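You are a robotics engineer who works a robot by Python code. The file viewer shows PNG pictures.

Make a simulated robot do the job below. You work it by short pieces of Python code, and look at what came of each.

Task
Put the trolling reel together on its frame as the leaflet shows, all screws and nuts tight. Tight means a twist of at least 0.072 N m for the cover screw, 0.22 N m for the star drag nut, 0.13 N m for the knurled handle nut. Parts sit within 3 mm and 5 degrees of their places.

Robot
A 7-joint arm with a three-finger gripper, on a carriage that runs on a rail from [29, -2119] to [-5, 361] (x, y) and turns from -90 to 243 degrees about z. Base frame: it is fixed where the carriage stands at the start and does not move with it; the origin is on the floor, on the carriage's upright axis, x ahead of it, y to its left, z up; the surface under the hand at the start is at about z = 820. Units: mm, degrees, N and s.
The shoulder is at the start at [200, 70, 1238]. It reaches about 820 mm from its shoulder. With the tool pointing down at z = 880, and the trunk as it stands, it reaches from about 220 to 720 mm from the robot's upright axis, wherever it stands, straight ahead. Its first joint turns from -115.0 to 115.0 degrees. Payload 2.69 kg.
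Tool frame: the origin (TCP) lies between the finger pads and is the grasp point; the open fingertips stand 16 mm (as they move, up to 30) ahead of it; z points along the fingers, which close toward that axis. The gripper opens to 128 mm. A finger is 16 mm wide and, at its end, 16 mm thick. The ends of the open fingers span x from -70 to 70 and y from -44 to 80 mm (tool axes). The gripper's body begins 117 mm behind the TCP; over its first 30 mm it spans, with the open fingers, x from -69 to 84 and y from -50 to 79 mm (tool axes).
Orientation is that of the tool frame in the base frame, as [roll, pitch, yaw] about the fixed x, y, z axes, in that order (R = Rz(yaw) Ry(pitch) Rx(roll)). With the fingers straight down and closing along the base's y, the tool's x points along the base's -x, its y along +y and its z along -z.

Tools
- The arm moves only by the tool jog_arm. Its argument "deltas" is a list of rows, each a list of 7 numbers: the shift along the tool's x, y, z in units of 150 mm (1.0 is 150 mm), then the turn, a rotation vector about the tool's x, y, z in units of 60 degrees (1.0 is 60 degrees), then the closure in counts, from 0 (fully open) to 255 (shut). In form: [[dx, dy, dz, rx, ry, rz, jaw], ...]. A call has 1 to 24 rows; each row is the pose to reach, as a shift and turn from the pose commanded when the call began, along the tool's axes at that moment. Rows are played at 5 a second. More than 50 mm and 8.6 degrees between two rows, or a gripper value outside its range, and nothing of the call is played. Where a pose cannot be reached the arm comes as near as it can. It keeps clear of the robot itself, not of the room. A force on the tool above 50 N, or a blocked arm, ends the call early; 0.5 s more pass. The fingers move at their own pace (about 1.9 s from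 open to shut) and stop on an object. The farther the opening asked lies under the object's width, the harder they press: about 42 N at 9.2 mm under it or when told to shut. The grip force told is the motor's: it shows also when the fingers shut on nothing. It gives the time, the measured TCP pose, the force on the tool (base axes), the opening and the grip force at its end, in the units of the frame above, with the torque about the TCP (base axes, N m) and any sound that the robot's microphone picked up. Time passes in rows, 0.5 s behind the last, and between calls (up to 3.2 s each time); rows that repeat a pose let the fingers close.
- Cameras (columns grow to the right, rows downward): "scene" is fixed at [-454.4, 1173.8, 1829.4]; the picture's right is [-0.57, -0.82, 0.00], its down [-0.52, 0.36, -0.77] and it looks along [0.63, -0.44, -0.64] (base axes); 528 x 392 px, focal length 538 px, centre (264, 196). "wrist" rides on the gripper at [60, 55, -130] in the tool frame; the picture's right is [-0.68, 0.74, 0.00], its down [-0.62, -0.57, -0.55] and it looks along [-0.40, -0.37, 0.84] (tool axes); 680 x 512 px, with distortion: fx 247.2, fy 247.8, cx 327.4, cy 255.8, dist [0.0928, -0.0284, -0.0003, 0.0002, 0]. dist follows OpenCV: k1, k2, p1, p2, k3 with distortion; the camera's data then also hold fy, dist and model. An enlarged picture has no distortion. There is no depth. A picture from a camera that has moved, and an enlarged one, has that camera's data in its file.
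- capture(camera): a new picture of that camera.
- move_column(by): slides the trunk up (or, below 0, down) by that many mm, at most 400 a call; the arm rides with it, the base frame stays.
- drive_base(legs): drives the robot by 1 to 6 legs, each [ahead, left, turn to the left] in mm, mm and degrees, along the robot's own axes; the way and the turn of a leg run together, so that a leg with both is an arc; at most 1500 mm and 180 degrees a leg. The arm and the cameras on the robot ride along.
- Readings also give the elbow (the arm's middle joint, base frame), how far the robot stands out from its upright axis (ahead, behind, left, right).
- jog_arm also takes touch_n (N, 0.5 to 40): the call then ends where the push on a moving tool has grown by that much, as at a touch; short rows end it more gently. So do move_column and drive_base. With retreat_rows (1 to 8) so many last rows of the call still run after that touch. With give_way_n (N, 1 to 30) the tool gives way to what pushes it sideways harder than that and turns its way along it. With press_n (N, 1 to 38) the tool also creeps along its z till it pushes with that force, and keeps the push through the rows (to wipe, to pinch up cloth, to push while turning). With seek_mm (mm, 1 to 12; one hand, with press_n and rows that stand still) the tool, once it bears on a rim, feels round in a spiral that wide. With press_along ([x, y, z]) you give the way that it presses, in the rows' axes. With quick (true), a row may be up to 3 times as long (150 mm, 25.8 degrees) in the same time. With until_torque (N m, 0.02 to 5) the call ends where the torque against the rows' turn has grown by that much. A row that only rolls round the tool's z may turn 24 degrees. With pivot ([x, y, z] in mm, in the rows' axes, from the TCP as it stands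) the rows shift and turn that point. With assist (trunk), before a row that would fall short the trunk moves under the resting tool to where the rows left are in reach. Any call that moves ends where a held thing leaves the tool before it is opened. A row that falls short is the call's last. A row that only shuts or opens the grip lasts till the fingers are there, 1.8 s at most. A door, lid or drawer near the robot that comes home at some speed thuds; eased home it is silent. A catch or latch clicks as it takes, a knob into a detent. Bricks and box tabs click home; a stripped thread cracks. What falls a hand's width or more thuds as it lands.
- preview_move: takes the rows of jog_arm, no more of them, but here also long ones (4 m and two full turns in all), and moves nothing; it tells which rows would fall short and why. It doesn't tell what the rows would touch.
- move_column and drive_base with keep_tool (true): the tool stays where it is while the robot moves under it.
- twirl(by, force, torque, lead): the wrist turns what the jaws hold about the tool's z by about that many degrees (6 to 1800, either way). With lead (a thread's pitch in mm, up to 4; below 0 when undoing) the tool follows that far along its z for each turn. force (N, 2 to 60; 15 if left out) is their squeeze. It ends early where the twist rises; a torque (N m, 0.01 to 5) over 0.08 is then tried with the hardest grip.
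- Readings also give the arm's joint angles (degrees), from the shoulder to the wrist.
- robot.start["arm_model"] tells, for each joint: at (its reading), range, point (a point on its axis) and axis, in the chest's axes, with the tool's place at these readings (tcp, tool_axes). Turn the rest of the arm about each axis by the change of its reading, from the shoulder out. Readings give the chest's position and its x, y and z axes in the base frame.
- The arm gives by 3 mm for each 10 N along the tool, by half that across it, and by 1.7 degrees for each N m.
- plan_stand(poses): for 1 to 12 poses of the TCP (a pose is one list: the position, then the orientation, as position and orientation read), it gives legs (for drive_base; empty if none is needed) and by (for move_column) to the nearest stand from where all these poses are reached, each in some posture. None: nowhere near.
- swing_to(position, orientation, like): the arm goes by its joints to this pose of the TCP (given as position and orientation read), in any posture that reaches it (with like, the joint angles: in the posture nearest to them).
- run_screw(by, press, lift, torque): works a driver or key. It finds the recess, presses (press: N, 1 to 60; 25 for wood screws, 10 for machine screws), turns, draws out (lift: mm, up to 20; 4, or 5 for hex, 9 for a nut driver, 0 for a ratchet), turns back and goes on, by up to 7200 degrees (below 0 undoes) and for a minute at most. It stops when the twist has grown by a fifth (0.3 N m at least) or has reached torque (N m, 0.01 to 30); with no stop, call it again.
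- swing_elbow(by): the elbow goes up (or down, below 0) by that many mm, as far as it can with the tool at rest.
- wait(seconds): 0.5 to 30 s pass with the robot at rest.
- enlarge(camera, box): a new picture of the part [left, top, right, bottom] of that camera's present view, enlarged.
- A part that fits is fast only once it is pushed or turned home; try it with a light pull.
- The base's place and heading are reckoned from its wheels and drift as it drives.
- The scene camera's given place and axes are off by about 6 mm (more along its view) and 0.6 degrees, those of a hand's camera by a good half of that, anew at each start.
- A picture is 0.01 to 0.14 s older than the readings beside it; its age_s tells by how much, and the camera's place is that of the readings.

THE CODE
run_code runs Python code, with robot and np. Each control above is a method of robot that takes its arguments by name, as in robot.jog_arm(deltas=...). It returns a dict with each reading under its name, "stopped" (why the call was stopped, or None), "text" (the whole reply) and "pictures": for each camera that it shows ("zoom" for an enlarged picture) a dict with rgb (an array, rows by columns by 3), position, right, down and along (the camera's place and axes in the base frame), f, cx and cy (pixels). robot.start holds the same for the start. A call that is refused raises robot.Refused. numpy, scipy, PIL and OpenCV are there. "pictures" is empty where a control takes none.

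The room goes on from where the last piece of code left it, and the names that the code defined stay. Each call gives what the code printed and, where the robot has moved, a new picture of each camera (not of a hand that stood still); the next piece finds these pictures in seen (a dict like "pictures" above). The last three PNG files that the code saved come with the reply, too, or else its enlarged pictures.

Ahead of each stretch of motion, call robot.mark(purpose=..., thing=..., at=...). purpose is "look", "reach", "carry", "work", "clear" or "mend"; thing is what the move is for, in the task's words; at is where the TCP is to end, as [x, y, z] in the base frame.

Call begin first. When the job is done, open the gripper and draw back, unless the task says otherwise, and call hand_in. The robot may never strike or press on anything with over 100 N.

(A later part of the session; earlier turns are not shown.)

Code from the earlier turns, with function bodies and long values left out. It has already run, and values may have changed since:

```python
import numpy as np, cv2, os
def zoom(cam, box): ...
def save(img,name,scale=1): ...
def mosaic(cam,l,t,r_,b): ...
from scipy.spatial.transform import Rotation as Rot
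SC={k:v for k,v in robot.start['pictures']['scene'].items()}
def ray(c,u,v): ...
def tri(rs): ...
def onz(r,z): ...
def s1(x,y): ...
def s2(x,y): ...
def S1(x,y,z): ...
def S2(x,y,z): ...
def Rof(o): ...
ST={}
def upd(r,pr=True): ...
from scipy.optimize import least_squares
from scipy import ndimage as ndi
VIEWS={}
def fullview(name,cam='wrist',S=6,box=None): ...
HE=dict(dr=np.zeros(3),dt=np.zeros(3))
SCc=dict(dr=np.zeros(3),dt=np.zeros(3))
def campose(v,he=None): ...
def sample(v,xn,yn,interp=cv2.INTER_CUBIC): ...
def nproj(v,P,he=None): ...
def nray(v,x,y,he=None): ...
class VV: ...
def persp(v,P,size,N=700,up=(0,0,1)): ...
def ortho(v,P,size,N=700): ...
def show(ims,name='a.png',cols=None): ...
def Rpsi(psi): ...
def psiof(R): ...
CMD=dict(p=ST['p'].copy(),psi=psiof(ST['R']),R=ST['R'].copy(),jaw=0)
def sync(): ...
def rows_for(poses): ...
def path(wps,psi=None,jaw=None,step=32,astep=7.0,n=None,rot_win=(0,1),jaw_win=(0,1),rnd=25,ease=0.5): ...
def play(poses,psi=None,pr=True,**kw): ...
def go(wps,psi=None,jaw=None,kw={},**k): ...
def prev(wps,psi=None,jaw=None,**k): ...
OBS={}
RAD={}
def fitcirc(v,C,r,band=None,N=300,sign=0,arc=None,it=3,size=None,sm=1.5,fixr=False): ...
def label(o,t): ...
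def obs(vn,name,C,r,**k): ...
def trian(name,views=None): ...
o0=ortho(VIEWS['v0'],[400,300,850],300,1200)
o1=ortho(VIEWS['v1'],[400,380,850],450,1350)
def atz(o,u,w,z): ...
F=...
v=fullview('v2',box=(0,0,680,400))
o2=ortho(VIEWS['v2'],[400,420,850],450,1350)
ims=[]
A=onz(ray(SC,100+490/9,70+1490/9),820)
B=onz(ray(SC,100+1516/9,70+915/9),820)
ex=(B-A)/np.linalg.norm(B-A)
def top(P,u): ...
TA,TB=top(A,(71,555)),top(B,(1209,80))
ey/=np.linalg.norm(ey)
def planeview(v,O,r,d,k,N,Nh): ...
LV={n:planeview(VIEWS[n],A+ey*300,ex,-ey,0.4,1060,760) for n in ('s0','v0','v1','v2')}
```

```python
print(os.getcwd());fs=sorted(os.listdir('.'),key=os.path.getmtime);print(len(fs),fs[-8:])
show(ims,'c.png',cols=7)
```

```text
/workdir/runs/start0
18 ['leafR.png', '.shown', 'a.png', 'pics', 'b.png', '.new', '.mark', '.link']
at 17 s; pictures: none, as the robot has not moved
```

View /workdir/runs/start0/c.png

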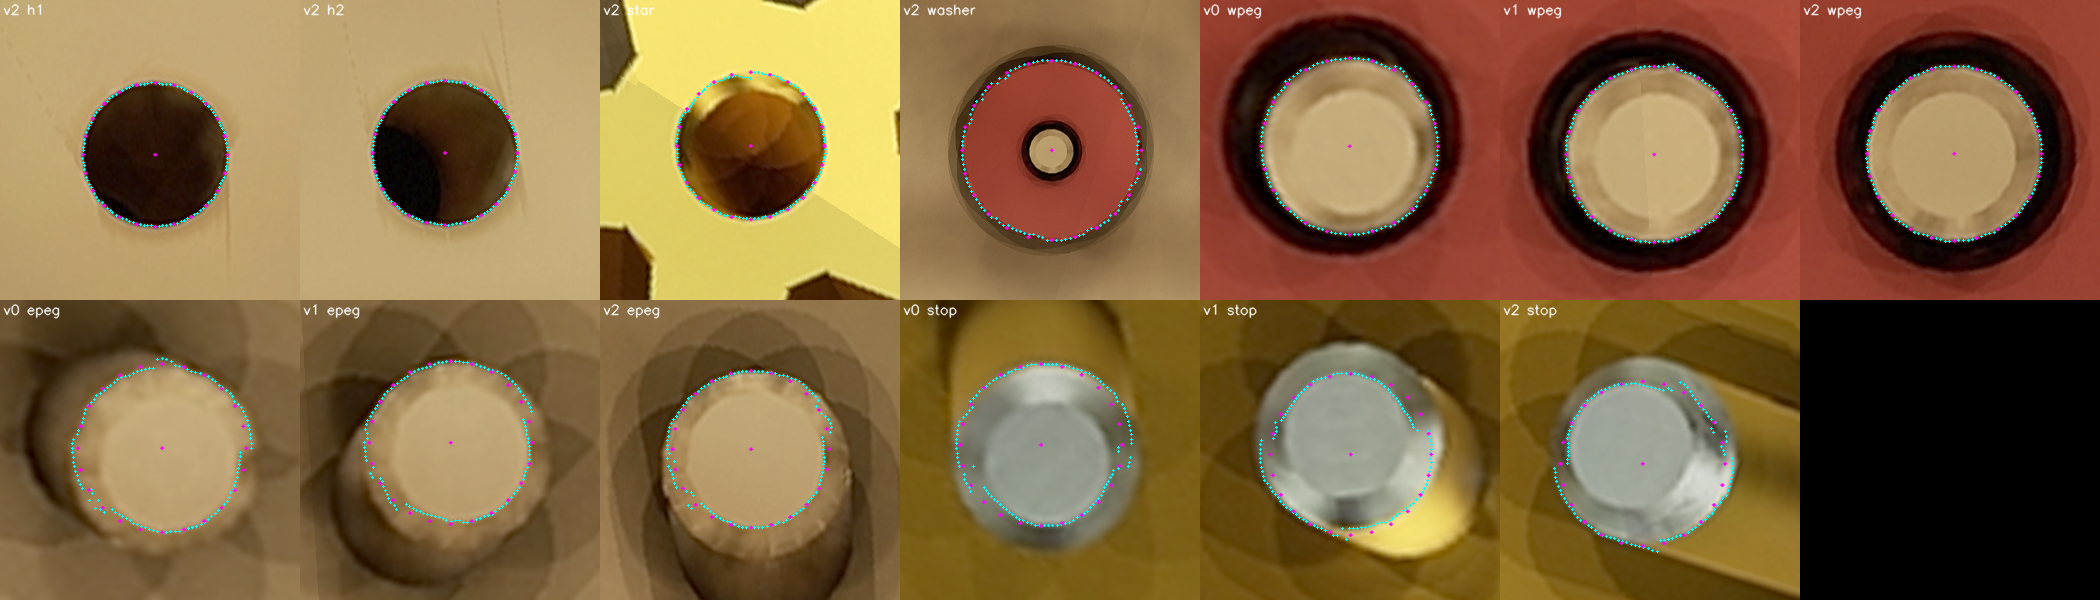

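```python
for vn,o,u in zip(('v0','v1','v2'),ims[-3:],((147,161),(146,136),(130,145))):
    OBS[(vn,'stop')]=o.n(*u);OBS.pop((vn,'epeg'))
for k in [('v0','star'),('s0','star'),('v0','flange'),('v1','flange'),('s0','flange'),('v0','washer'),('v1','washer'),('v2','washer'),('s0','washer')]: OBS.pop(k,None)
ref=ndi.gaussian_filter(LV['s0'].raw.astype(np.float32).mean(2),1.0)
LP=cv2.goodFeaturesToTrack(ndi.gaussian_filter(ref,1.5),90,0.05,45)[:,0].astype(int)
LP=[p for p in LP if 45<p[0]<1015 and 45<p[1]<715]
def leafmatch(vn,srch=24,h=18):
    lv=planeview(VIEWS[vn],A+ey*300,ex,-ey,0.4,1060,760);g=ndi.gaussian_filter(lv.raw.astype(np.float32).mean(2),1.2);n=0
    for i,(x,y) in enumerate(LP):
        T=ref[y-h:y+h+1,x-h:x+h+1];S=g[y-h-srch:y+h+srch+1,x-h-srch:x+h+srch+1]
        m=cv2.matchTemplate(S,T,cv2.TM_CCOEFF_NORMED);j,k=np.unravel_index(m.argmax(),m.shape)
        if m[j,k]>0.93 and 0<j<2*srch and 0<k<2*srch:
            dx=(m[j,k-1]-m[j,k+1])/2/(m[j,k-1]-2*m[j,k]+m[j,k+1]);dy=(m[j-1,k]-m[j+1,k])/2/(m[j-1,k]-2*m[j,k]+m[j+1,k])
            OBS[(vn,'L%d'%i)]=lv.n(x+k-srch+dx,y+j-srch+dy);OBS[('s0','L%d'%i)]=LV['s0'].n(x,y);n+=1
    print(vn,n)
for vn in ('v0','v1','v2'): leafmatch(vn)
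PTS={};VC={}
def BA(pose_sig=(0.02,0.002),verbose=True,extra=None):
    names=sorted({b for a,b in OBS});names=[n for n in names if sum(b==n for a,b in OBS)>=2]
    ob=[(a,b,n) for (a,b),n in OBS.items() if b in names];vs=sorted({a for a,b,n in ob if VIEWS[a]['cam']=='wrist'})
    P0=np.array([PTS[n] if n in PTS else trian(n)[0] for n in names])
    byv={a:([names.index(b) for a2,b,n in ob if a2==a],np.array([n for a2,b,n in ob if a2==a])) for a in {a for a,b,n in ob}}
    nv=len(vs)
    def f(x):
        he=dict(dr=x[0:3],dt=x[3:6]);sc=dict(dr=x[6:9],dt=x[9:12]);D=x[12:12+6*nv].reshape(-1,6);P=x[12+6*nv:].reshape(-1,3)
        res=[]
        for a,(idx,n) in byv.items():
            v=VIEWS[a]
            if v['cam']=='wrist':
                c,R=campose(v,he);d=D[vs.index(a)];c=c+d[3:];R=Rot.from_rotvec(d[:3]).as_matrix()@R;w=1500/0.5
            else: c,R=campose(v,sc);w=3230/0.5
            q=(P[idx]-c)@R;res.append(((q[:,:2]/q[:,2:]-n)*w).ravel())
        res+=[x[0:3]/np.radians(0.35),x[3:6]/3,x[6:9]/np.radians(0.7),x[9:12]/8,(D[:,:3]/np.radians(pose_sig[1])).ravel(),(D[:,3:]/pose_sig[0]).ravel()]
        return np.concatenate(res)
    x0=np.r_[HE['dr'],HE['dt'],SCc['dr'],SCc['dt'],np.zeros(6*nv),P0.ravel()]
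    s=least_squares(f,x0,x_scale='jac',max_nfev=30);x=s.x
    out=dict(he=dict(dr=x[0:3],dt=x[3:6]),sc=dict(dr=x[6:9],dt=x[9:12]),D=dict(zip(vs,x[12:12+6*nv].reshape(-1,6))),P=dict(zip(names,x[12+6*nv:].reshape(-1,3))))
    if verbose:
        cov=np.linalg.inv(s.jac.T@s.jac);sd=np.sqrt(np.diag(cov))
        print('cost',s.cost,'n',len(s.fun),'HE',np.degrees(x[:3]),x[3:6],'sd',np.degrees(sd[:3]),sd[3:6],'SC',np.degrees(x[6:9]),x[9:12])
        i=0
        for a,(idx,n) in byv.items():
            e=s.fun[i:i+2*len(idx)];i+=2*len(idx);print(' ',a,len(idx),'rms px %.2f max %.2f'%(0.5*np.sqrt(np.mean(e**2)),0.5*abs(e).max()),(np.degrees(out['D'][a][:3]),out['D'][a][3:]) if a in vs else '')
        print({k:p.round(2).tolist() for k,p in out['P'].items() if k[0]!='L'})
    return out
b1=BA();b2=BA((0.5,0.1))
```

```text
v0 25
v1 31
v2 8
cost 7056.37407705581 n 298 HE [ 0.68  1.54 -1.85] [-2.23  2.55  6.52] sd [0.02 0.06 0.08] [0.13 1.55 2.35] SC [-0.32 -1.07 -1.39] [ 20.86   4.13 -26.89]
  s0 54 rms px 3.13 max 18.99 
  v1 37 rms px 4.09 max 23.13 (array([ 0.02, -0.01, -0.  ]), array([0.2 , 0.26, 0.04]))
  v2 13 rms px 4.45 max 15.65 (array([-0.01,  0.  , -0.  ]), array([-0.02, -0.16, -0.07]))
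  v0 30 rms px 2.97 max 12.66 (array([-0.01,  0.01,  0.  ]), array([-0.18, -0.09,  0.03]))
{'h1': [418.83, 237.42, 839.36], 'h2': [378.44, 234.87, 838.43], 'h3': [337.67, 232.04, 837.69], 'star': [524.41, 386.87, 843.44], 'stop': [377.31, 355.97, 895.32], 'wpeg': [340.0, 285.73, 837.07]}
cost 5459.645452907127 n 298 HE [ 1.1   1.28 -1.  ] [-3.81  6.01  9.97] sd [0.08 0.16 0.22] [0.62 1.61 2.4 ] SC [-1.33  0.28 -1.68] [-20.32 -24.08 -29.3 ]
  s0 54 rms px 2.96 max 18.20 
  v1 37 rms px 3.23 max 14.28 (array([-0.38, -0.06,  0.02]), array([0.38, 4.44, 0.37]))
  v2 13 rms px 4.52 max 16.93 (array([0.05, 0.18, 0.04]), array([ 1.  , -1.82, -0.05]))
  v0 30 rms px 2.64 max 14.38 (array([ 0.23, -0.09,  0.07]), array([-1.41, -2.7 , -0.46]))
{'h1': [419.05, 238.64, 842.17], 'h2': [379.2, 236.78, 842.01], 'h3': [339.03, 235.06, 842.05], 'star': [529.76, 387.0, 837.31], 'stop': [380.04, 356.03, 897.99], 'wpeg': [342.04, 287.4, 840.89]}
at 17 s; pictures: none, as the robot has not moved
```

```python
import inspect
def BA(pose_sig=(0.02,0.002),verbose=True,skip=(),loss='cauchy',drop=None):
    O={k:n for k,n in OBS.items() if k[0] not in skip}
    names=sorted({b for a,b in O});names=[n for n in names if sum(b==n for a,b in O)>=2]
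    ob=[(a,b,n) for (a,b),n in O.items() if b in names];vs=sorted({a for a,b,n in ob if VIEWS[a]['cam']=='wrist'})
    P0=np.array([PTS[n] if n in PTS else trian(n)[0] for n in names])
    byv={a:([names.index(b) for a2,b,n in ob if a2==a],np.array([n for a2,b,n in ob if a2==a])) for a in {a for a,b,n in ob}}
    nv=len(vs)
    def f(x,c0=None):
        he=dict(dr=x[0:3],dt=x[3:6]);sc=dict(dr=x[6:9],dt=x[9:12]);D=x[12:12+6*nv].reshape(-1,6);P=x[12+6*nv:].reshape(-1,3)
        res=[]
        for a,(idx,n) in byv.items():
            v=VIEWS[a]
            if v['cam']=='wrist':
                c,R=campose(v,he);d=D[vs.index(a)];c=c+d[3:];R=Rot.from_rotvec(d[:3]).as_matrix()@R;w=1500/0.5
            else: c,R=campose(v,sc);w=3230/0.5
            q=(P[idx]-c)@R;e=((q[:,:2]/q[:,2:]-n)*w).ravel()
            if c0: e=np.sign(e)*c0*np.sqrt(np.log1p((e/c0)**2))
            res.append(e)
        res+=[x[0:3]/np.radians(0.35),x[3:6]/3,x[6:9]/np.radians(0.7),x[9:12]/8,(D[:,:3]/np.radians(pose_sig[1])).ravel(),(D[:,3:]/pose_sig[0]).ravel()]
        return np.concatenate(res)
    x=np.r_[HE['dr'],HE['dt'],SCc['dr'],SCc['dt'],np.zeros(6*nv),P0.ravel()]
    for c0 in (8,2):
        s=least_squares(f,x,x_scale='jac',max_nfev=25,args=(c0,));x=s.x
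    out=dict(he=dict(dr=x[0:3],dt=x[3:6]),sc=dict(dr=x[6:9],dt=x[9:12]),D=dict(zip(vs,x[12:12+6*nv].reshape(-1,6))),P=dict(zip(names,x[12+6*nv:].reshape(-1,3))),bad=[])
    fun=f(x)
    cov=np.linalg.pinv(s.jac.T@s.jac);sd=np.sqrt(np.diag(cov))
    print('cost %.0f'%s.cost,'n',len(s.fun),'HE',np.degrees(x[:3]),x[3:6],'sd',np.degrees(sd[:3]),sd[3:6],'SC',np.degrees(x[6:9]),x[9:12])
    i=0
    for a,(idx,n) in byv.items():
        e=0.5*np.linalg.norm(fun[i:i+2*len(idx)].reshape(-1,2),axis=1);i+=2*len(idx)
        bad=[(names[k],round(float(t),1)) for k,t in zip(idx,e) if t>2.5];out['bad']+=[(a,b) for b,t in bad]
        if verbose: print(' ',a,len(idx),'med px %.2f'%np.median(e),(np.degrees(out['D'][a][:3]),out['D'][a][3:]) if a in vs else '',bad)
    if verbose: print({k:p.round(2).tolist() for k,p in out['P'].items() if k[0]!='L'})
    return out
b1=BA();b2=BA((0.5,0.1))
```

```text
cost 285 n 298 HE [-0.54 -0.08 -0.21] [ 0.63 -0.4  -0.44] sd [0.04 0.07 0.1 ] [0.18 1.55 2.38] SC [ 0.41 -0.14  0.36] [ 0.03  9.9  -9.21]
  s0 54 med px 0.13  [('L5', 12.1), ('L29', 8.1), ('L40', 7.4), ('L44', 20.6), ('L62', 8.9), ('L61', 3.3)]
  v1 37 med px 0.11 (array([ 0., -0.,  0.]), array([0.01, 0.01, 0.01])) [('wpeg', 6.5), ('L6', 2.6), ('L16', 4.1), ('L23', 4.1), ('L40', 43.3), ('L43', 2.8), ('L53', 10.9), ('L56', 2.8), ('L61', 5.7)]
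  v2 13 med px 0.33 (array([-0.,  0., -0.]), array([-0.  , -0.01, -0.01])) [('L5', 37.3), ('L53', 40.1), ('L61', 27.6), ('L72', 21.6)]
  v0 30 med px 0.12 (array([-0.,  0., -0.]), array([-0.01, -0.01, -0.  ])) [('h1', 9.1), ('h2', 9.0), ('h3', 8.9), ('stop', 10.6), ('L6', 3.0), ('L52', 137.8)]
{'h1': [415.24, 235.02, 847.65], 'h2': [375.25, 234.27, 846.98], 'h3': [335.15, 233.79, 846.76], 'star': [528.12, 380.09, 850.67], 'stop': [378.34, 355.04, 898.45], 'wpeg': [338.78, 286.2, 835.12]}
cost 181 n 298 HE [-0.02 -0.06 -0.2 ] [-0.1   2.36  2.51] sd [0.1  0.17 0.22] [0.65 1.62 2.43] SC [-0.17 -0.1   0.05] [-1.19 -5.31 -2.63]
  s0 54 med px 0.10  [('L5', 10.0), ('L29', 6.4), ('L40', 5.5), ('L44', 19.0), ('L62', 10.6), ('L61', 2.7)]
  v1 37 med px 0.06 (array([0.11, 0.01, 0.09]), array([ 0.25,  0.43, -0.08])) [('L40', 41.7), ('L53', 10.3), ('L61', 4.9)]
  v2 13 med px 0.17 (array([-0.05, -0.03, -0.09]), array([-0.01, -0.19, -0.02])) [('L5', 37.6), ('L53', 39.6), ('L61', 28.2), ('L72', 12.5)]
  v0 30 med px 0.07 (array([-0.08,  0.03,  0.02]), array([-0.25, -0.24,  0.08])) [('L52', 130.9)]
{'h1': [416.07, 236.26, 848.06], 'h2': [376.22, 235.64, 848.08], 'h3': [336.37, 235.06, 848.29], 'star': [528.68, 380.56, 849.24], 'stop': [379.46, 355.45, 899.46], 'wpeg': [340.56, 286.92, 846.14]}
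at 17 s; pictures: none, as the robot has not moved
```

```python
for k in b2['bad']: OBS.pop(k,None)
for k in list(OBS):
    if k[1] in ('L5','L40','L53','L61','L44','L62','L29','L52','L72'): OBS.pop(k)
rt=np.array([-55.,60,0])/np.hypot(55,60);tl=np.radians(33.2);al=np.array([-60/81.394*np.sin(tl),-55/81.394*np.sin(tl),np.cos(tl)])
MR=np.c_[rt,np.cross(al,rt),al];MT=np.array([60.,55,-130])
print(np.degrees(Rot.from_matrix(MR).as_rotvec()))
def toolview(vn):
    v=dict(VIEWS[vn]);v['cp']=MT;v['cR']=MR;return v
FE=[];ims=[]
def fingeredges(vn,zr=(0,15),store=True):
    v=toolview(vn);out=[]
    for a in (90,210,330):
        e=np.array([np.cos(np.radians(a)),np.sin(np.radians(a)),0]);f=(v['w']/2+8)*e
        o=persp(v,f+[0,0,14],50,500,up=(0,0,-1));im=ndi.gaussian_filter(o.raw.astype(float),(1,1,0))
        t=((im[...,1]+im[...,2])/2-im[...,0])/(im.sum(2)/3+10)
        m=t>0.2;lab,_=ndi.label(m);m=ndi.binary_fill_holes(lab==lab[230,250])
        cs=cv2.findContours(m.astype(np.uint8),cv2.RETR_EXTERNAL,cv2.CHAIN_APPROX_NONE)[0];c=max(cs,key=len)[:,0]
        y0=o.pix(f+[0,0,zr[0]])[1];y1=o.pix(f+[0,0,zr[1]])[1];o.gam(0.7)
        side=[q for q in c[::4] if y0<q[1]<y1 and abs(q[0]-250)<130]
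        tip=c[c[:,1].argmax()];tp=c[c[:,1]>=tip[1]-1].mean(0)
        for q in side: cv2.circle(o.img,tuple(int(x) for x in q),1,(255,255,0),-1)
        cv2.circle(o.img,tuple(int(x) for x in tp),3,(255,0,255),-1)
        FE.append(dict(vn=vn,w=v['w'],e=e,n=np.array([o.n(*q) for q in side]),tip=o.n(*tp)));out.append(o)
    return out
ims=fingeredges('v0',(-3,8))+fingeredges('v1',(8,20))+fingeredges('v2',(8,20))
show([cv2.resize(i.img,(400,400),interpolation=cv2.INTER_AREA) for i in ims],cols=3)
def fitfing():
    def f(x):
        R=MR@Rot.from_rotvec(x[:3]).as_matrix();c=MT+np.r_[x[3:5],0];res=[]
        for d in FE:
            D=np.c_[d['n'],np.ones(len(d['n']))]@R.T;D=D[:,:2]/np.linalg.norm(D[:,:2],axis=1)[:,None]
            F_=(d['w']/2+8+x[5]+x[7]*(d['w']-60)/60)*d['e'][:2]-c[:2];res.append((abs(D[:,0]*F_[1]-D[:,1]*F_[0])-x[6])/0.1)
        return np.r_[np.concatenate(res),x[:3]/np.radians(0.1),x[7]/0.1]
    s=least_squares(f,[0,0,0,0,0,0,8,0],loss='soft_l1');return s
s=fitfing();x=s.x;print(np.degrees(x[:3]),x[3:],np.median(abs(s.fun))*0.1)
i=0
for d in FE:
    e=s.fun[i:i+len(d['n'])]*0.1;i+=len(e);sg=d['n'][:,0]>d['n'][:,0].mean();print(d['vn'],d['e'],np.median(e[sg]).round(2),np.median(e[~sg]).round(2))
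```

```text
[-16.78 -38.15 127.99]
[-0.  0. -0.] [-59.85 -54.87 -37.91   0.02 -29.92] 0.004013465621194524
v0 [0. 1. 0.] -0.0 0.01
v0 [-0.87 -0.5   0.  ] 0.0 0.01
v0 [ 0.87 -0.5   0.  ] 0.0 0.0
v1 [0. 1. 0.] -0.01 0.0
v1 [-0.87 -0.5   0.  ] 0.0 0.0
v1 [ 0.87 -0.5   0.  ] -0.0 -0.0
v2 [0. 1. 0.] -0.01 0.0
v2 [-0.87 -0.5   0.  ] 0.0 0.0
v2 [ 0.87 -0.5   0.  ] -0.0 -0.01
at 17 s; pictures: a.png
```

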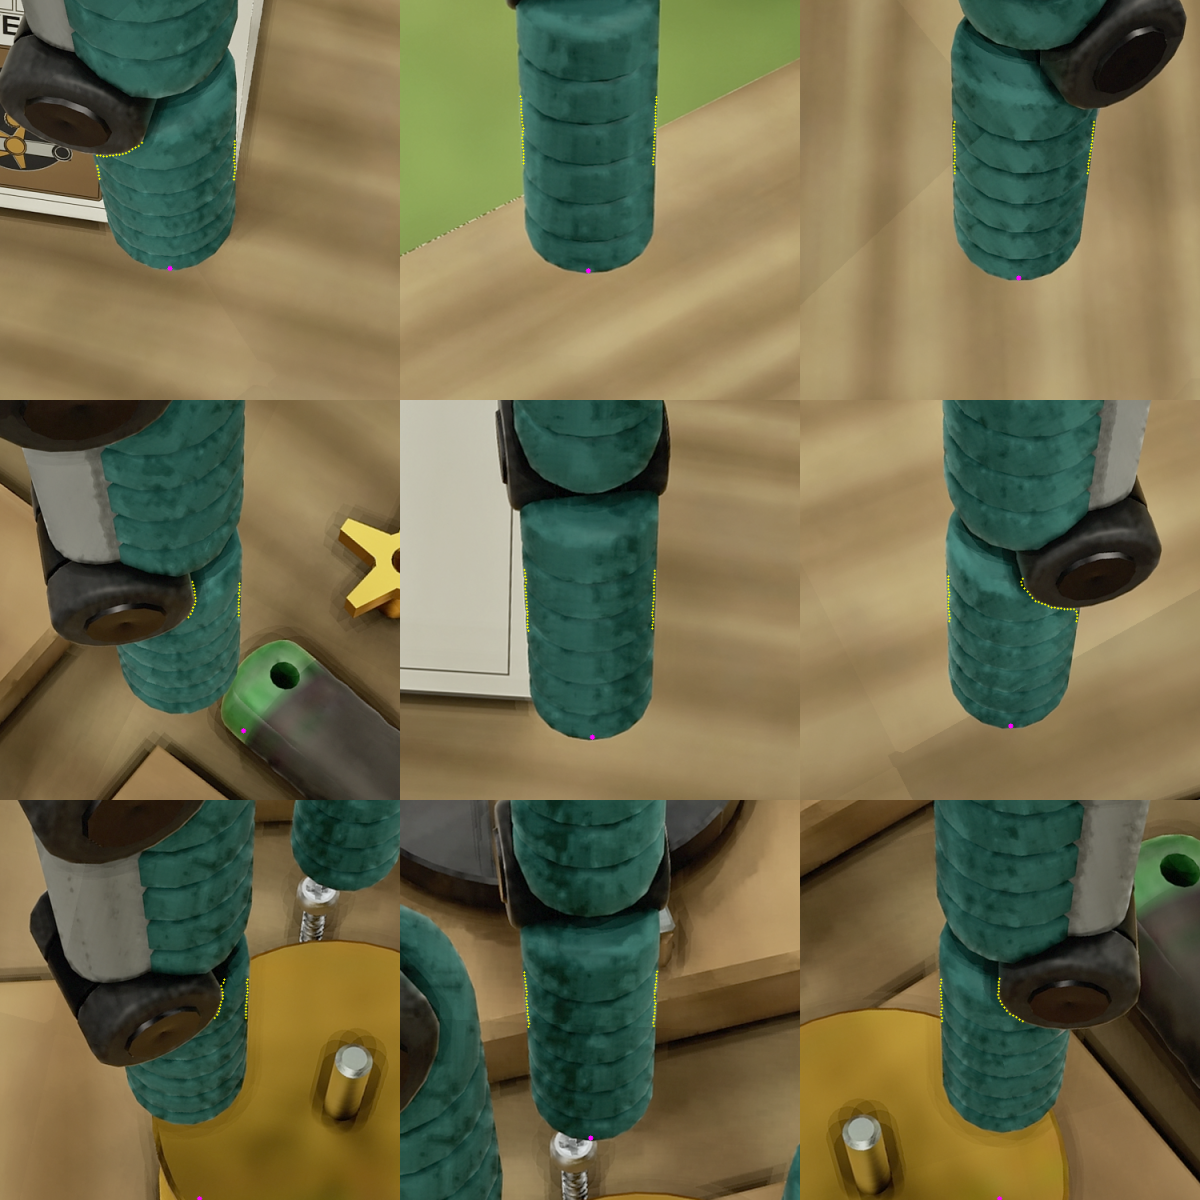

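```python
FE=[]
def fingeredges(vn,tipz):
    v=toolview(vn);out=[]
    for a in (90,210,330):
        e=np.array([np.cos(np.radians(a)),np.sin(np.radians(a)),0]);f=(v['w']/2+8)*e
        o=persp(v,f+[0,0,tipz-5],36,360,up=(0,0,-1));im=ndi.gaussian_filter(o.raw.astype(float),(1,1,0))
        t=(im[...,2]*0.7+0.3*im[...,1]-im[...,0])/(im.sum(2)/3+10)
        m=t>0.12;lab,_=ndi.label(m);m=ndi.binary_fill_holes(lab==lab[200,180])
        y0=int(o.pix(f+[0,0,tipz-7])[1]);y1=int(o.pix(f+[0,0,tipz-3])[1]);o.gam(0.7)
        Lf=[];Rg=[]
        for y in range(y0,y1,2):
            l=180;r_=180
            while l>0 and m[y,l]:l-=1
            while r_<359 and m[y,r_]:r_+=1
            Lf.append((l+.5,y));Rg.append((r_-.5,y))
        xm=int(np.median([(p[0]+q[0])/2 for p,q in zip(Lf,Rg)]));y=y1
        while y<359 and m[y,xm]:y+=1
        for q in Lf+Rg+[(xm,y)]: cv2.circle(o.img,tuple(int(x) for x in q),1,(255,255,0),-1)
        FE.append(dict(vn=vn,w=v['w'],e=e,L=np.array([o.n(*q) for q in Lf]),R=np.array([o.n(*q) for q in Rg]),tip=o.n(xm,y-.5)));out.append(o)
    return out
ims=fingeredges('v0',16)+fingeredges('v1',29)+fingeredges('v2',29)
show(ims,cols=3)
def az(n,R):
    D=np.c_[n,np.ones(len(n))]@R.T;return np.median(np.arctan2(-D[:,1],-D[:,0]))
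def fitfing(rs=0.1):
    def f(x,info=False):
        R=MR@Rot.from_rotvec(x[:3]).as_matrix();c=MT+np.r_[x[3:5],0];res=[]
        for d in FE:
            F_=(d['w']/2+8+x[5])*d['e'][:2]-c[:2];Dn=np.linalg.norm(F_);a,b=az(d['L'],R),az(d['R'],R)
            res.append(((a+b)/2-np.arctan2(-F_[1],-F_[0]))*Dn/0.1)
            if info:
                rho=np.sin(abs(a-b)/2)*Dn;D=R@np.r_[d['tip'],1];tz=c[2]+(Dn-rho)*D[2]/np.hypot(*D[:2])
                print(d['vn'],d['w'],d['e'],'res %.2f rho %.2f tipz %.2f'%(res[-1]*0.1,rho,tz))
        return np.r_[res,(x[:3]-b2['he']['dr'])/np.radians(rs),x[3:5]/3]
    s=least_squares(f,np.zeros(6));f(s.x,True);print(np.degrees(s.x[:3]),s.x[3:],np.sqrt(np.diag(np.linalg.inv(s.jac.T@s.jac))));return s.x
xf=fitfing(0.2)
b2=BA((0.5,0.1));print('BA mount shift in tool axes',MR@b2['he']['dt'])
```

```text
v0 128.1 [0. 1. 0.] res -0.24 rho 7.41 tipz 4.90
v0 128.1 [-0.87 -0.5   0.  ] res 0.21 rho 7.60 tipz 11.26
v0 128.1 [ 0.87 -0.5   0.  ] res 0.21 rho 7.78 tipz 13.82
v1 70.8 [0. 1. 0.] res 1.44 rho 3.96 tipz 27.98
v1 70.8 [-0.87 -0.5   0.  ] res -0.35 rho 7.51 tipz 22.53
v1 70.8 [ 0.87 -0.5   0.  ] res 0.26 rho 7.75 tipz 25.34
v2 32.8 [0. 1. 0.] res -0.58 rho 0.04 tipz 44.77
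v2 32.8 [-0.87 -0.5   0.  ] res -0.83 rho 7.54 tipz 22.44
v2 32.8 [ 0.87 -0.5   0.  ] res 0.06 rho 7.14 tipz 27.14
[ 0.06 -1.06  0.76] [-6.42 -1.8  -1.87] [0.   0.   0.   0.48 0.47 0.11]
cost 6 n 252 HE [-0.11 -0.1  -0.17] [0.06 2.08 1.88] sd [0.1  0.17 0.22] [0.65 1.62 2.43] SC [-0.04 -0.11  0.15] [-0.41 -2.54 -1.75]
  s0 45 med px 0.06  []
  v1 33 med px 0.05 (array([0.1 , 0.02, 0.08]), array([ 0.29,  0.43, -0.05])) []
  v2 9 med px 0.09 (array([-0.03, -0.03, -0.08]), array([-0.02, -0.22, -0.04])) []
  v0 24 med px 0.03 (array([-0.08,  0.03,  0.01]), array([-0.27, -0.22,  0.08])) []
{'h1': [415.95, 236.08, 848.33], 'h2': [376.09, 235.48, 848.29], 'h3': [336.22, 234.94, 848.45], 'star': [528.64, 380.33, 849.91], 'stop': [379.39, 355.42, 899.47], 'wpeg': [340.44, 286.81, 846.14]}
BA mount shift in tool axes [-2.08 -1.82  0.43]
at 17 s; pictures: a.png
```

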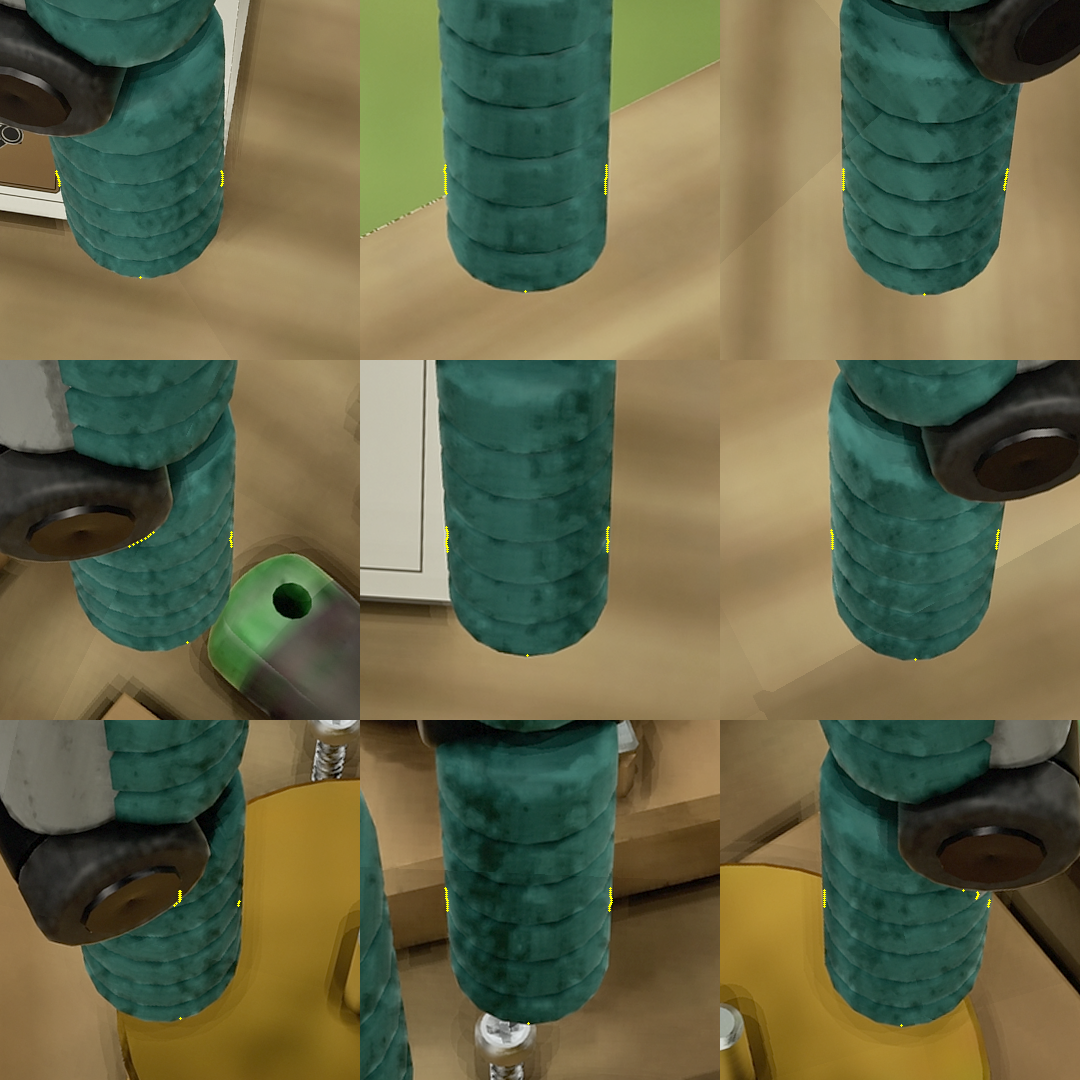

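```python
FE=[]
def fingertips(vn,tipz):
    v=toolview(vn);out=[]
    for a in (90,210,330):
        e=np.array([np.cos(np.radians(a)),np.sin(np.radians(a)),0]);f=(v['w']/2+8)*e+[0,0,tipz]
        o=ortho(v,f,30,300);im=ndi.gaussian_filter(o.raw.astype(float),(1,1,0))
        t=(im[...,2]*0.7+0.3*im[...,1]-im[...,0])/(im.sum(2)/3+10)
        a0=np.arctan2(MT[1]-f[1],MT[0]-f[0]);pts=[]
        for b in a0+np.radians(np.arange(-75,76,3)):
            rr=np.arange(4,13,0.03);X=150-np.sin(b)*rr/o.k;Y=150-np.cos(b)*rr/o.k
            pr=ndi.map_coordinates(t,[Y,X],order=1);j=np.argmax(pr<0.12)
            if j>0: pts.append((X[j],Y[j]))
        o.gam(.7)
        for q in pts: cv2.circle(o.img,tuple(int(x) for x in q),1,(255,255,0),-1)
        FE.append(dict(vn=vn,w=v['w'],e=e,tz=tipz,n=np.array([o.n(*q) for q in pts])));out.append(o)
    return out
ims=fingertips('v0',16)+fingertips('v1',28)+fingertips('v2',28)
def fitfing(rs=0.15):
    vs=sorted({d['vn'] for d in FE})
    def f(x,info=False):
        R=MR@Rot.from_rotvec(x[:3]).as_matrix();c=MT+x[3:6];res=[]
        for d in FE:
            tz=x[9+vs.index(d['vn'])];D=np.c_[d['n'],np.ones(len(d['n']))]@R.T;F_=(d['w']/2+8+x[6])*d['e'][:2]
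            rr=abs(x[8]);best=None
            for th in np.radians([0,10,20,30,40,50,60,70]):
                zz=tz-rr*(1-np.sin(th));P=c[:2]+D[:,:2]/D[:,2:]*(zz-c[2]);e=np.linalg.norm(P-F_,axis=1)-(x[7]-rr*(1-np.cos(th)))
                best=e if best is None else np.minimum(best,e)
            res.append(best/0.1/3)
            if info: print(d['vn'],d['e'],'res',np.array([np.median(q) for q in np.array_split(best,3)]))
        return np.r_[np.concatenate(res),(x[:3]-b2['he']['dr'])/np.radians(rs),x[3:6]/3,(x[9]-16)/0.3,(x[8]-2)/1.0]
    s=least_squares(f,np.r_[np.zeros(7),8,2,[[d['tz'] for d in FE if d['vn']==a][0] for a in vs]],loss='soft_l1');f(s.x,True)
    sd=np.sqrt(np.diag(np.linalg.inv(s.jac.T@s.jac)));print('rot',np.degrees(s.x[:3]),'t',s.x[3:6],'delta,rho,rr',s.x[6:9],'tipz',dict(zip(vs,s.x[9:].round(2))),'sd',np.degrees(sd[:3]),sd[3:]);return s.x
xf=fitfing();show(ims,cols=3)
```

```text
v0 [0. 1. 0.] res [-0.02 -0.01  0.  ]
v0 [-0.87 -0.5   0.  ] res [ 0.01 -0.04  0.03]
v0 [ 0.87 -0.5   0.  ] res [-0.01  0.03 -0.02]
v1 [0. 1. 0.] res [ 0.07 -0.02 -0.02]
v1 [-0.87 -0.5   0.  ] res [-0.   -0.   -0.02]
v1 [ 0.87 -0.5   0.  ] res [-0.03  0.01 -0.02]
v2 [0. 1. 0.] res [-0.12 -0.01  0.02]
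v2 [-0.87 -0.5   0.  ] res [0.06 0.06 0.03]
v2 [ 0.87 -0.5   0.  ] res [-0.04 -0.03 -0.08]
rot [-0.11 -0.11 -0.03] t [-2.16 -2.73 -0.56] delta,rho,rr [0.03 7.86 2.85] tipz {'v0': np.float64(16.01), 'v1': np.float64(28.72), 'v2': np.float64(29.79)} sd [0.08 0.13 0.05] [0.26 0.38 0.63 0.06 0.03 0.63 0.3  0.32 0.33]
at 17 s; pictures: a.png
```

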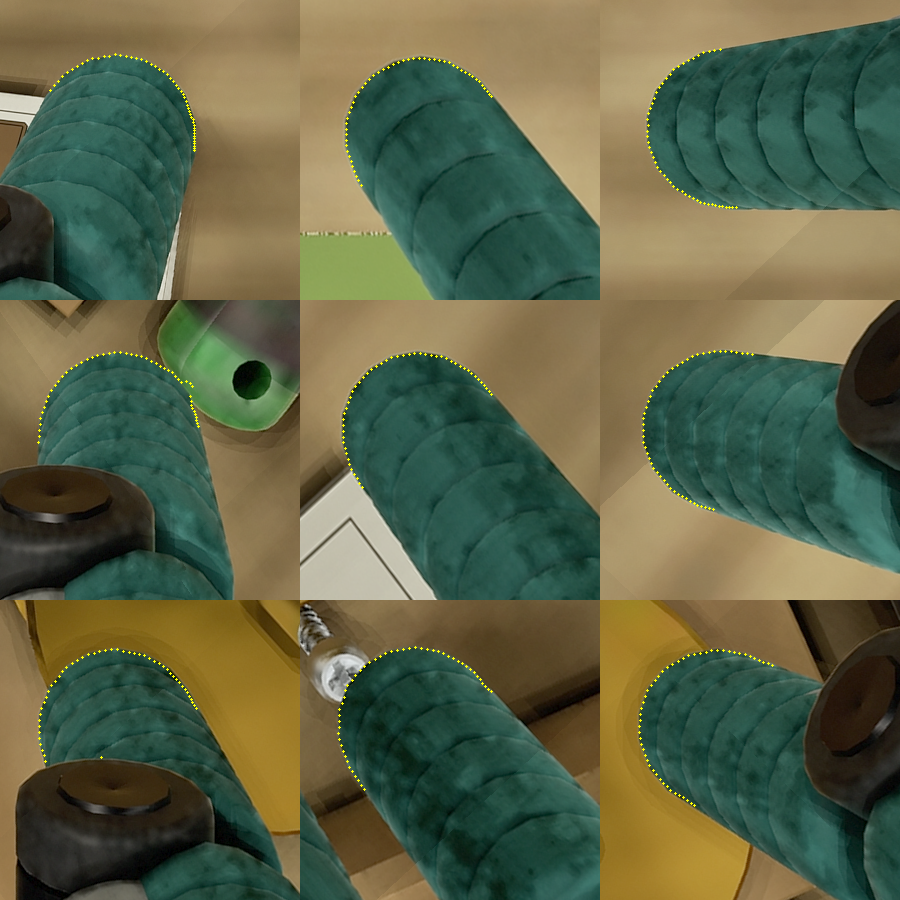

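```python
HE['dr']=xf[:3].copy();HE['dt']=MR.T@xf[3:6]
def tipz(w): return -39.9+np.sqrt(69.9**2-(w/2-22)**2)
def jawof(w): return float(np.clip(255*(1-w/128.5),0,255))
def campose(v,he=None,D=True):
    he=he or (HE if v['cam']=='wrist' else SCc)
    c,R=v['cp']+v['cR']@he['dt'], v['cR']@Rot.from_rotvec(he['dr']).as_matrix()
    if D and 'D' in v: c=c+v['D'][3:];R=Rot.from_rotvec(v['D'][:3]).as_matrix()@R
    return c,R
def toolview(vn):
    v=dict(VIEWS[vn]);v['cp']=MT;v['cR']=MR;v.pop('D',None);return v
def toolpose(vn):
    c,R=campose(VIEWS[vn]);Rt=R@Rot.from_rotvec(HE['dr']).as_matrix().T@MR.T
    return c-Rt@(MT+MR@HE['dt']),Rt
def syncview(vn):
    p,R=toolpose(vn);print('view tool',p,'- cmd',p-CMD['p'],'- meas',p-ST['p'],'tilt',np.degrees(np.cross([0,0,-1],R[:,2]))[:2],'psi',round(psiof(R),2))
    CMD['p']=p;CMD['R']=R;CMD['psi']+=(psiof(R)-CMD['psi']+180)%360-180
from scipy.sparse import lil_matrix
def BA(sig=(0.45,0.09),verbose=True):
    O=OBS
    names=sorted({b for a,b in O});names=[n for n in names if sum(b==n for a,b in O)>=2]
    ob=[(a,b,n) for (a,b),n in O.items() if b in names];vs=sorted({a for a,b,n in ob if VIEWS[a]['cam']=='wrist'})
    P0=np.array([PTS[n] if n in PTS else trian(n)[0] for n in names])
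    byv={a:([names.index(b) for a2,b,n in ob if a2==a],np.array([n for a2,b,n in ob if a2==a]),np.array([1.0 if b[0]=='L' or b in('h1','h2','h3') else 0.5 for a2,b,n in ob if a2==a])) for a in {a for a,b,n in ob}}
    nv=len(vs);base={a:campose(VIEWS[a],D=False) for a in vs}
    def f(x,c0=None):
        sc=dict(dr=x[0:3],dt=x[3:6]);D=x[6:6+6*nv].reshape(-1,6);P=x[6+6*nv:].reshape(-1,3);res=[]
        for a,(idx,n,wt) in byv.items():
            if a in base:
                c,R=base[a];d=D[vs.index(a)];c=c+d[3:];R=Rot.from_rotvec(d[:3]).as_matrix()@R;w=1500/0.3
            else: c,R=campose(VIEWS[a],sc);w=3230/0.2
            q=(P[idx]-c)@R;e=((q[:,:2]/q[:,2:]-n)*w*wt[:,None]).ravel()
            if c0: e=np.sign(e)*c0*np.sqrt(np.log1p((e/c0)**2))
            res.append(e)
        res+=[x[0:3]/np.radians(0.7),x[3:6]/8,(D[:,:3]/np.radians(sig[1])).ravel(),(D[:,3:]/sig[0]).ravel()]
        return np.concatenate(res)
    x=np.r_[SCc['dr'],SCc['dt'],np.concatenate([VIEWS[a].get('D',np.zeros(6)) for a in vs]),P0.ravel()]
    for c0 in (20,3):
        s=least_squares(f,x,x_scale='jac',max_nfev=15,args=(c0,));x=s.x
    SCc['dr']=x[:3];SCc['dt']=x[3:6]
    for a,d in zip(vs,x[6:6+6*nv].reshape(-1,6)): VIEWS[a]['D']=d
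    PTS.update(zip(names,x[6+6*nv:].reshape(-1,3)));fun=f(x);i=0
    for a,(idx,n,wt) in sorted(byv.items(),key=lambda t:0):
        e=0.3*np.linalg.norm(fun[i:i+2*len(idx)].reshape(-1,2),axis=1)/wt;i+=2*len(idx)
        bad=[(names[k],round(float(t),1)) for k,t in zip(idx,e) if t>1.5]
        if verbose or bad: print(' ',a,len(idx),'med px %.2f'%np.median(e),(np.degrees(VIEWS[a]['D'][:3]),VIEWS[a]['D'][3:]) if a in vs else '',bad)
    print({k:p.round(2).tolist() for k,p in PTS.items() if k[0]!='L' and k in names})
BA()
ims=[]
G0={'pA':((342,291),(120,500)),'pB':((565,341),(266,706)),'fh':((424,509),(234,677))}
for k,(a,b) in G0.items():
    p,e=tri([nray(VIEWS['s0'],(s1(*a)[0]-264)/538.5,(s1(*a)[1]-196)/538.5),o1.ray(*b)]);print(k,p,e);PTS[k]=p
PTS['pC']=onz(nray(VIEWS['s0'],(s1(347,446)[0]-264)/538.5,(s1(347,446)[1]-196)/538.5),PTS['pA'][2]);print(PTS['pC'])
for k in ('pA','pB','pC','fh'):
    for vn in ('v1','v2','s0'): ims.append(label(ortho(VIEWS[vn],PTS[k],16,300).gam(0.6),vn+k))
show(ims,cols=6)
```

```text
s0 45 med px 0.08  []
  v1 33 med px 0.08 (array([0.1 , 0.03, 0.09]), array([ 0.3 ,  0.63, -0.08])) []
  v2 9 med px 0.08 (array([-0.02, -0.07, -0.08]), array([-0.15, -0.57,  0.1 ])) []
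  v0 24 med px 0.06 (array([-0.06,  0.02,  0.01]), array([-0.16, -0.06, -0.04])) []
{'h1': [416.38, 236.2, 849.44], 'h2': [376.54, 235.67, 849.32], 'h3': [336.69, 235.21, 849.48], 'star': [529.27, 380.11, 851.2], 'stop': [380.09, 355.43, 900.99], 'wpeg': [341.01, 287.08, 847.34]}
pA [445.89 525.47 910.25] [0.20558641464462826, 0.20558641464459934]
pB [389.14 485.13 910.33] [0.5474242660451897, 0.5474242660451394]
fh [403.17 525.48 854.52] [0.1019413926211913, 0.10194139262136662]
[388.96 564.61 910.25]
at 17 s; pictures: a.png
```

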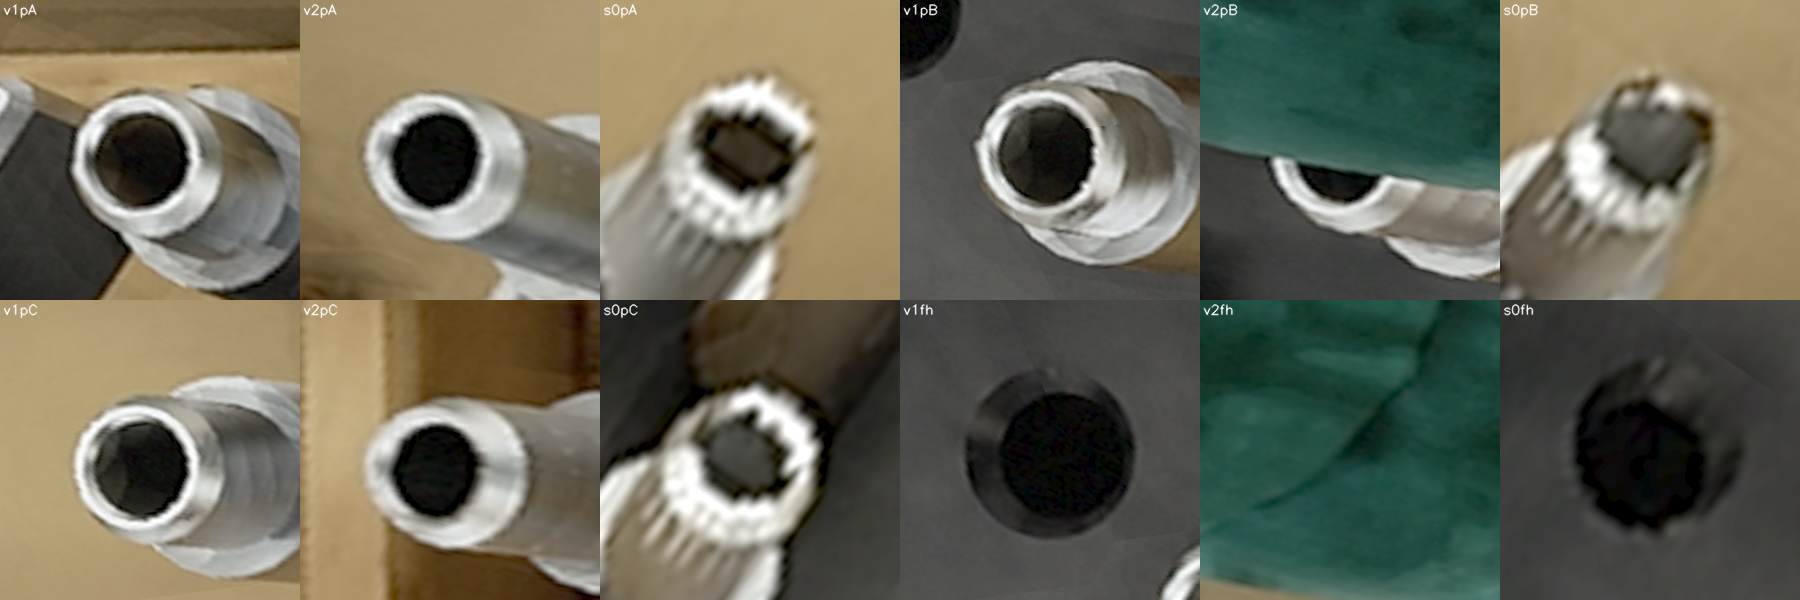

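```python
for i,(vn,k,u) in {0:('v1','pA',(137,158)),1:('v2','pA',(130,160)),2:('s0','pA',(145,152)),3:('v1','pB',(142,152)),5:('s0','pB',(152,143)),6:('v1','pC',(138,168)),7:('v2','pC',(131,169)),8:('s0','pC',(145,157)),9:('v1','fh',(150,152)),11:('s0','fh',(158,145))}.items():
    OBS[(vn,k)]=ims[i].n(*u)
BA()
p,R=toolpose('v2');print(p,np.degrees(np.cross([0,0,-1],R[:,2])))
S=PTS['stop']
def side(vn,P,size,N=600,marks=(),g=0.7):
    o=persp(VIEWS[vn],P,size,N).gam(g)
    for C,r_ in marks: o.circ(C,r_,n=24)
    return label(o,vn)
mk=[([S[0],S[1],z],r_) for z,r_ in ((901,3),(879,32.5),(876,32.5),(834,32.5),(831,32.5))]
show([side('s0',S-[0,0,35],110,800,mk),side('v2',S-[0,0,35],110,800,mk)])
mk=[([*PTS[k][:2],z],r_) for k in('pA','pB','pC') for z,r_ in ((904,5.5),(854.5,5.5))]+[([*PTS['fh'][:2],854.5],49)]
show([side('s0',PTS['fh']+[0,0,20],170,900,mk),side('v1',PTS['fh']+[0,0,20],170,900,mk)],'b.png')
```

```text
s0 49 med px 0.08  []
  v1 37 med px 0.08 (array([0.11, 0.03, 0.09]), array([ 0.29,  0.61, -0.09])) []
  v2 11 med px 0.09 (array([-0.02, -0.06, -0.09]), array([-0.13, -0.57,  0.1 ])) []
  v0 24 med px 0.06 (array([-0.06,  0.02,  0.01]), array([-0.16, -0.04, -0.04])) []
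{'h1': [416.39, 236.17, 849.33], 'h2': [376.54, 235.64, 849.22], 'h3': [336.67, 235.18, 849.37], 'star': [529.29, 380.1, 851.16], 'stop': [380.09, 355.43, 900.98], 'wpeg': [341.01, 287.08, 847.31], 'pA': [445.26, 525.91, 910.65], 'pB': [388.97, 485.28, 910.81], 'fh': [403.0, 525.24, 854.91], 'pC': [387.97, 564.96, 910.63]}
[375.72 353.91 956.24] [-0.11  0.29  0.  ]
at 17 s; pictures: a.png, b.png
```

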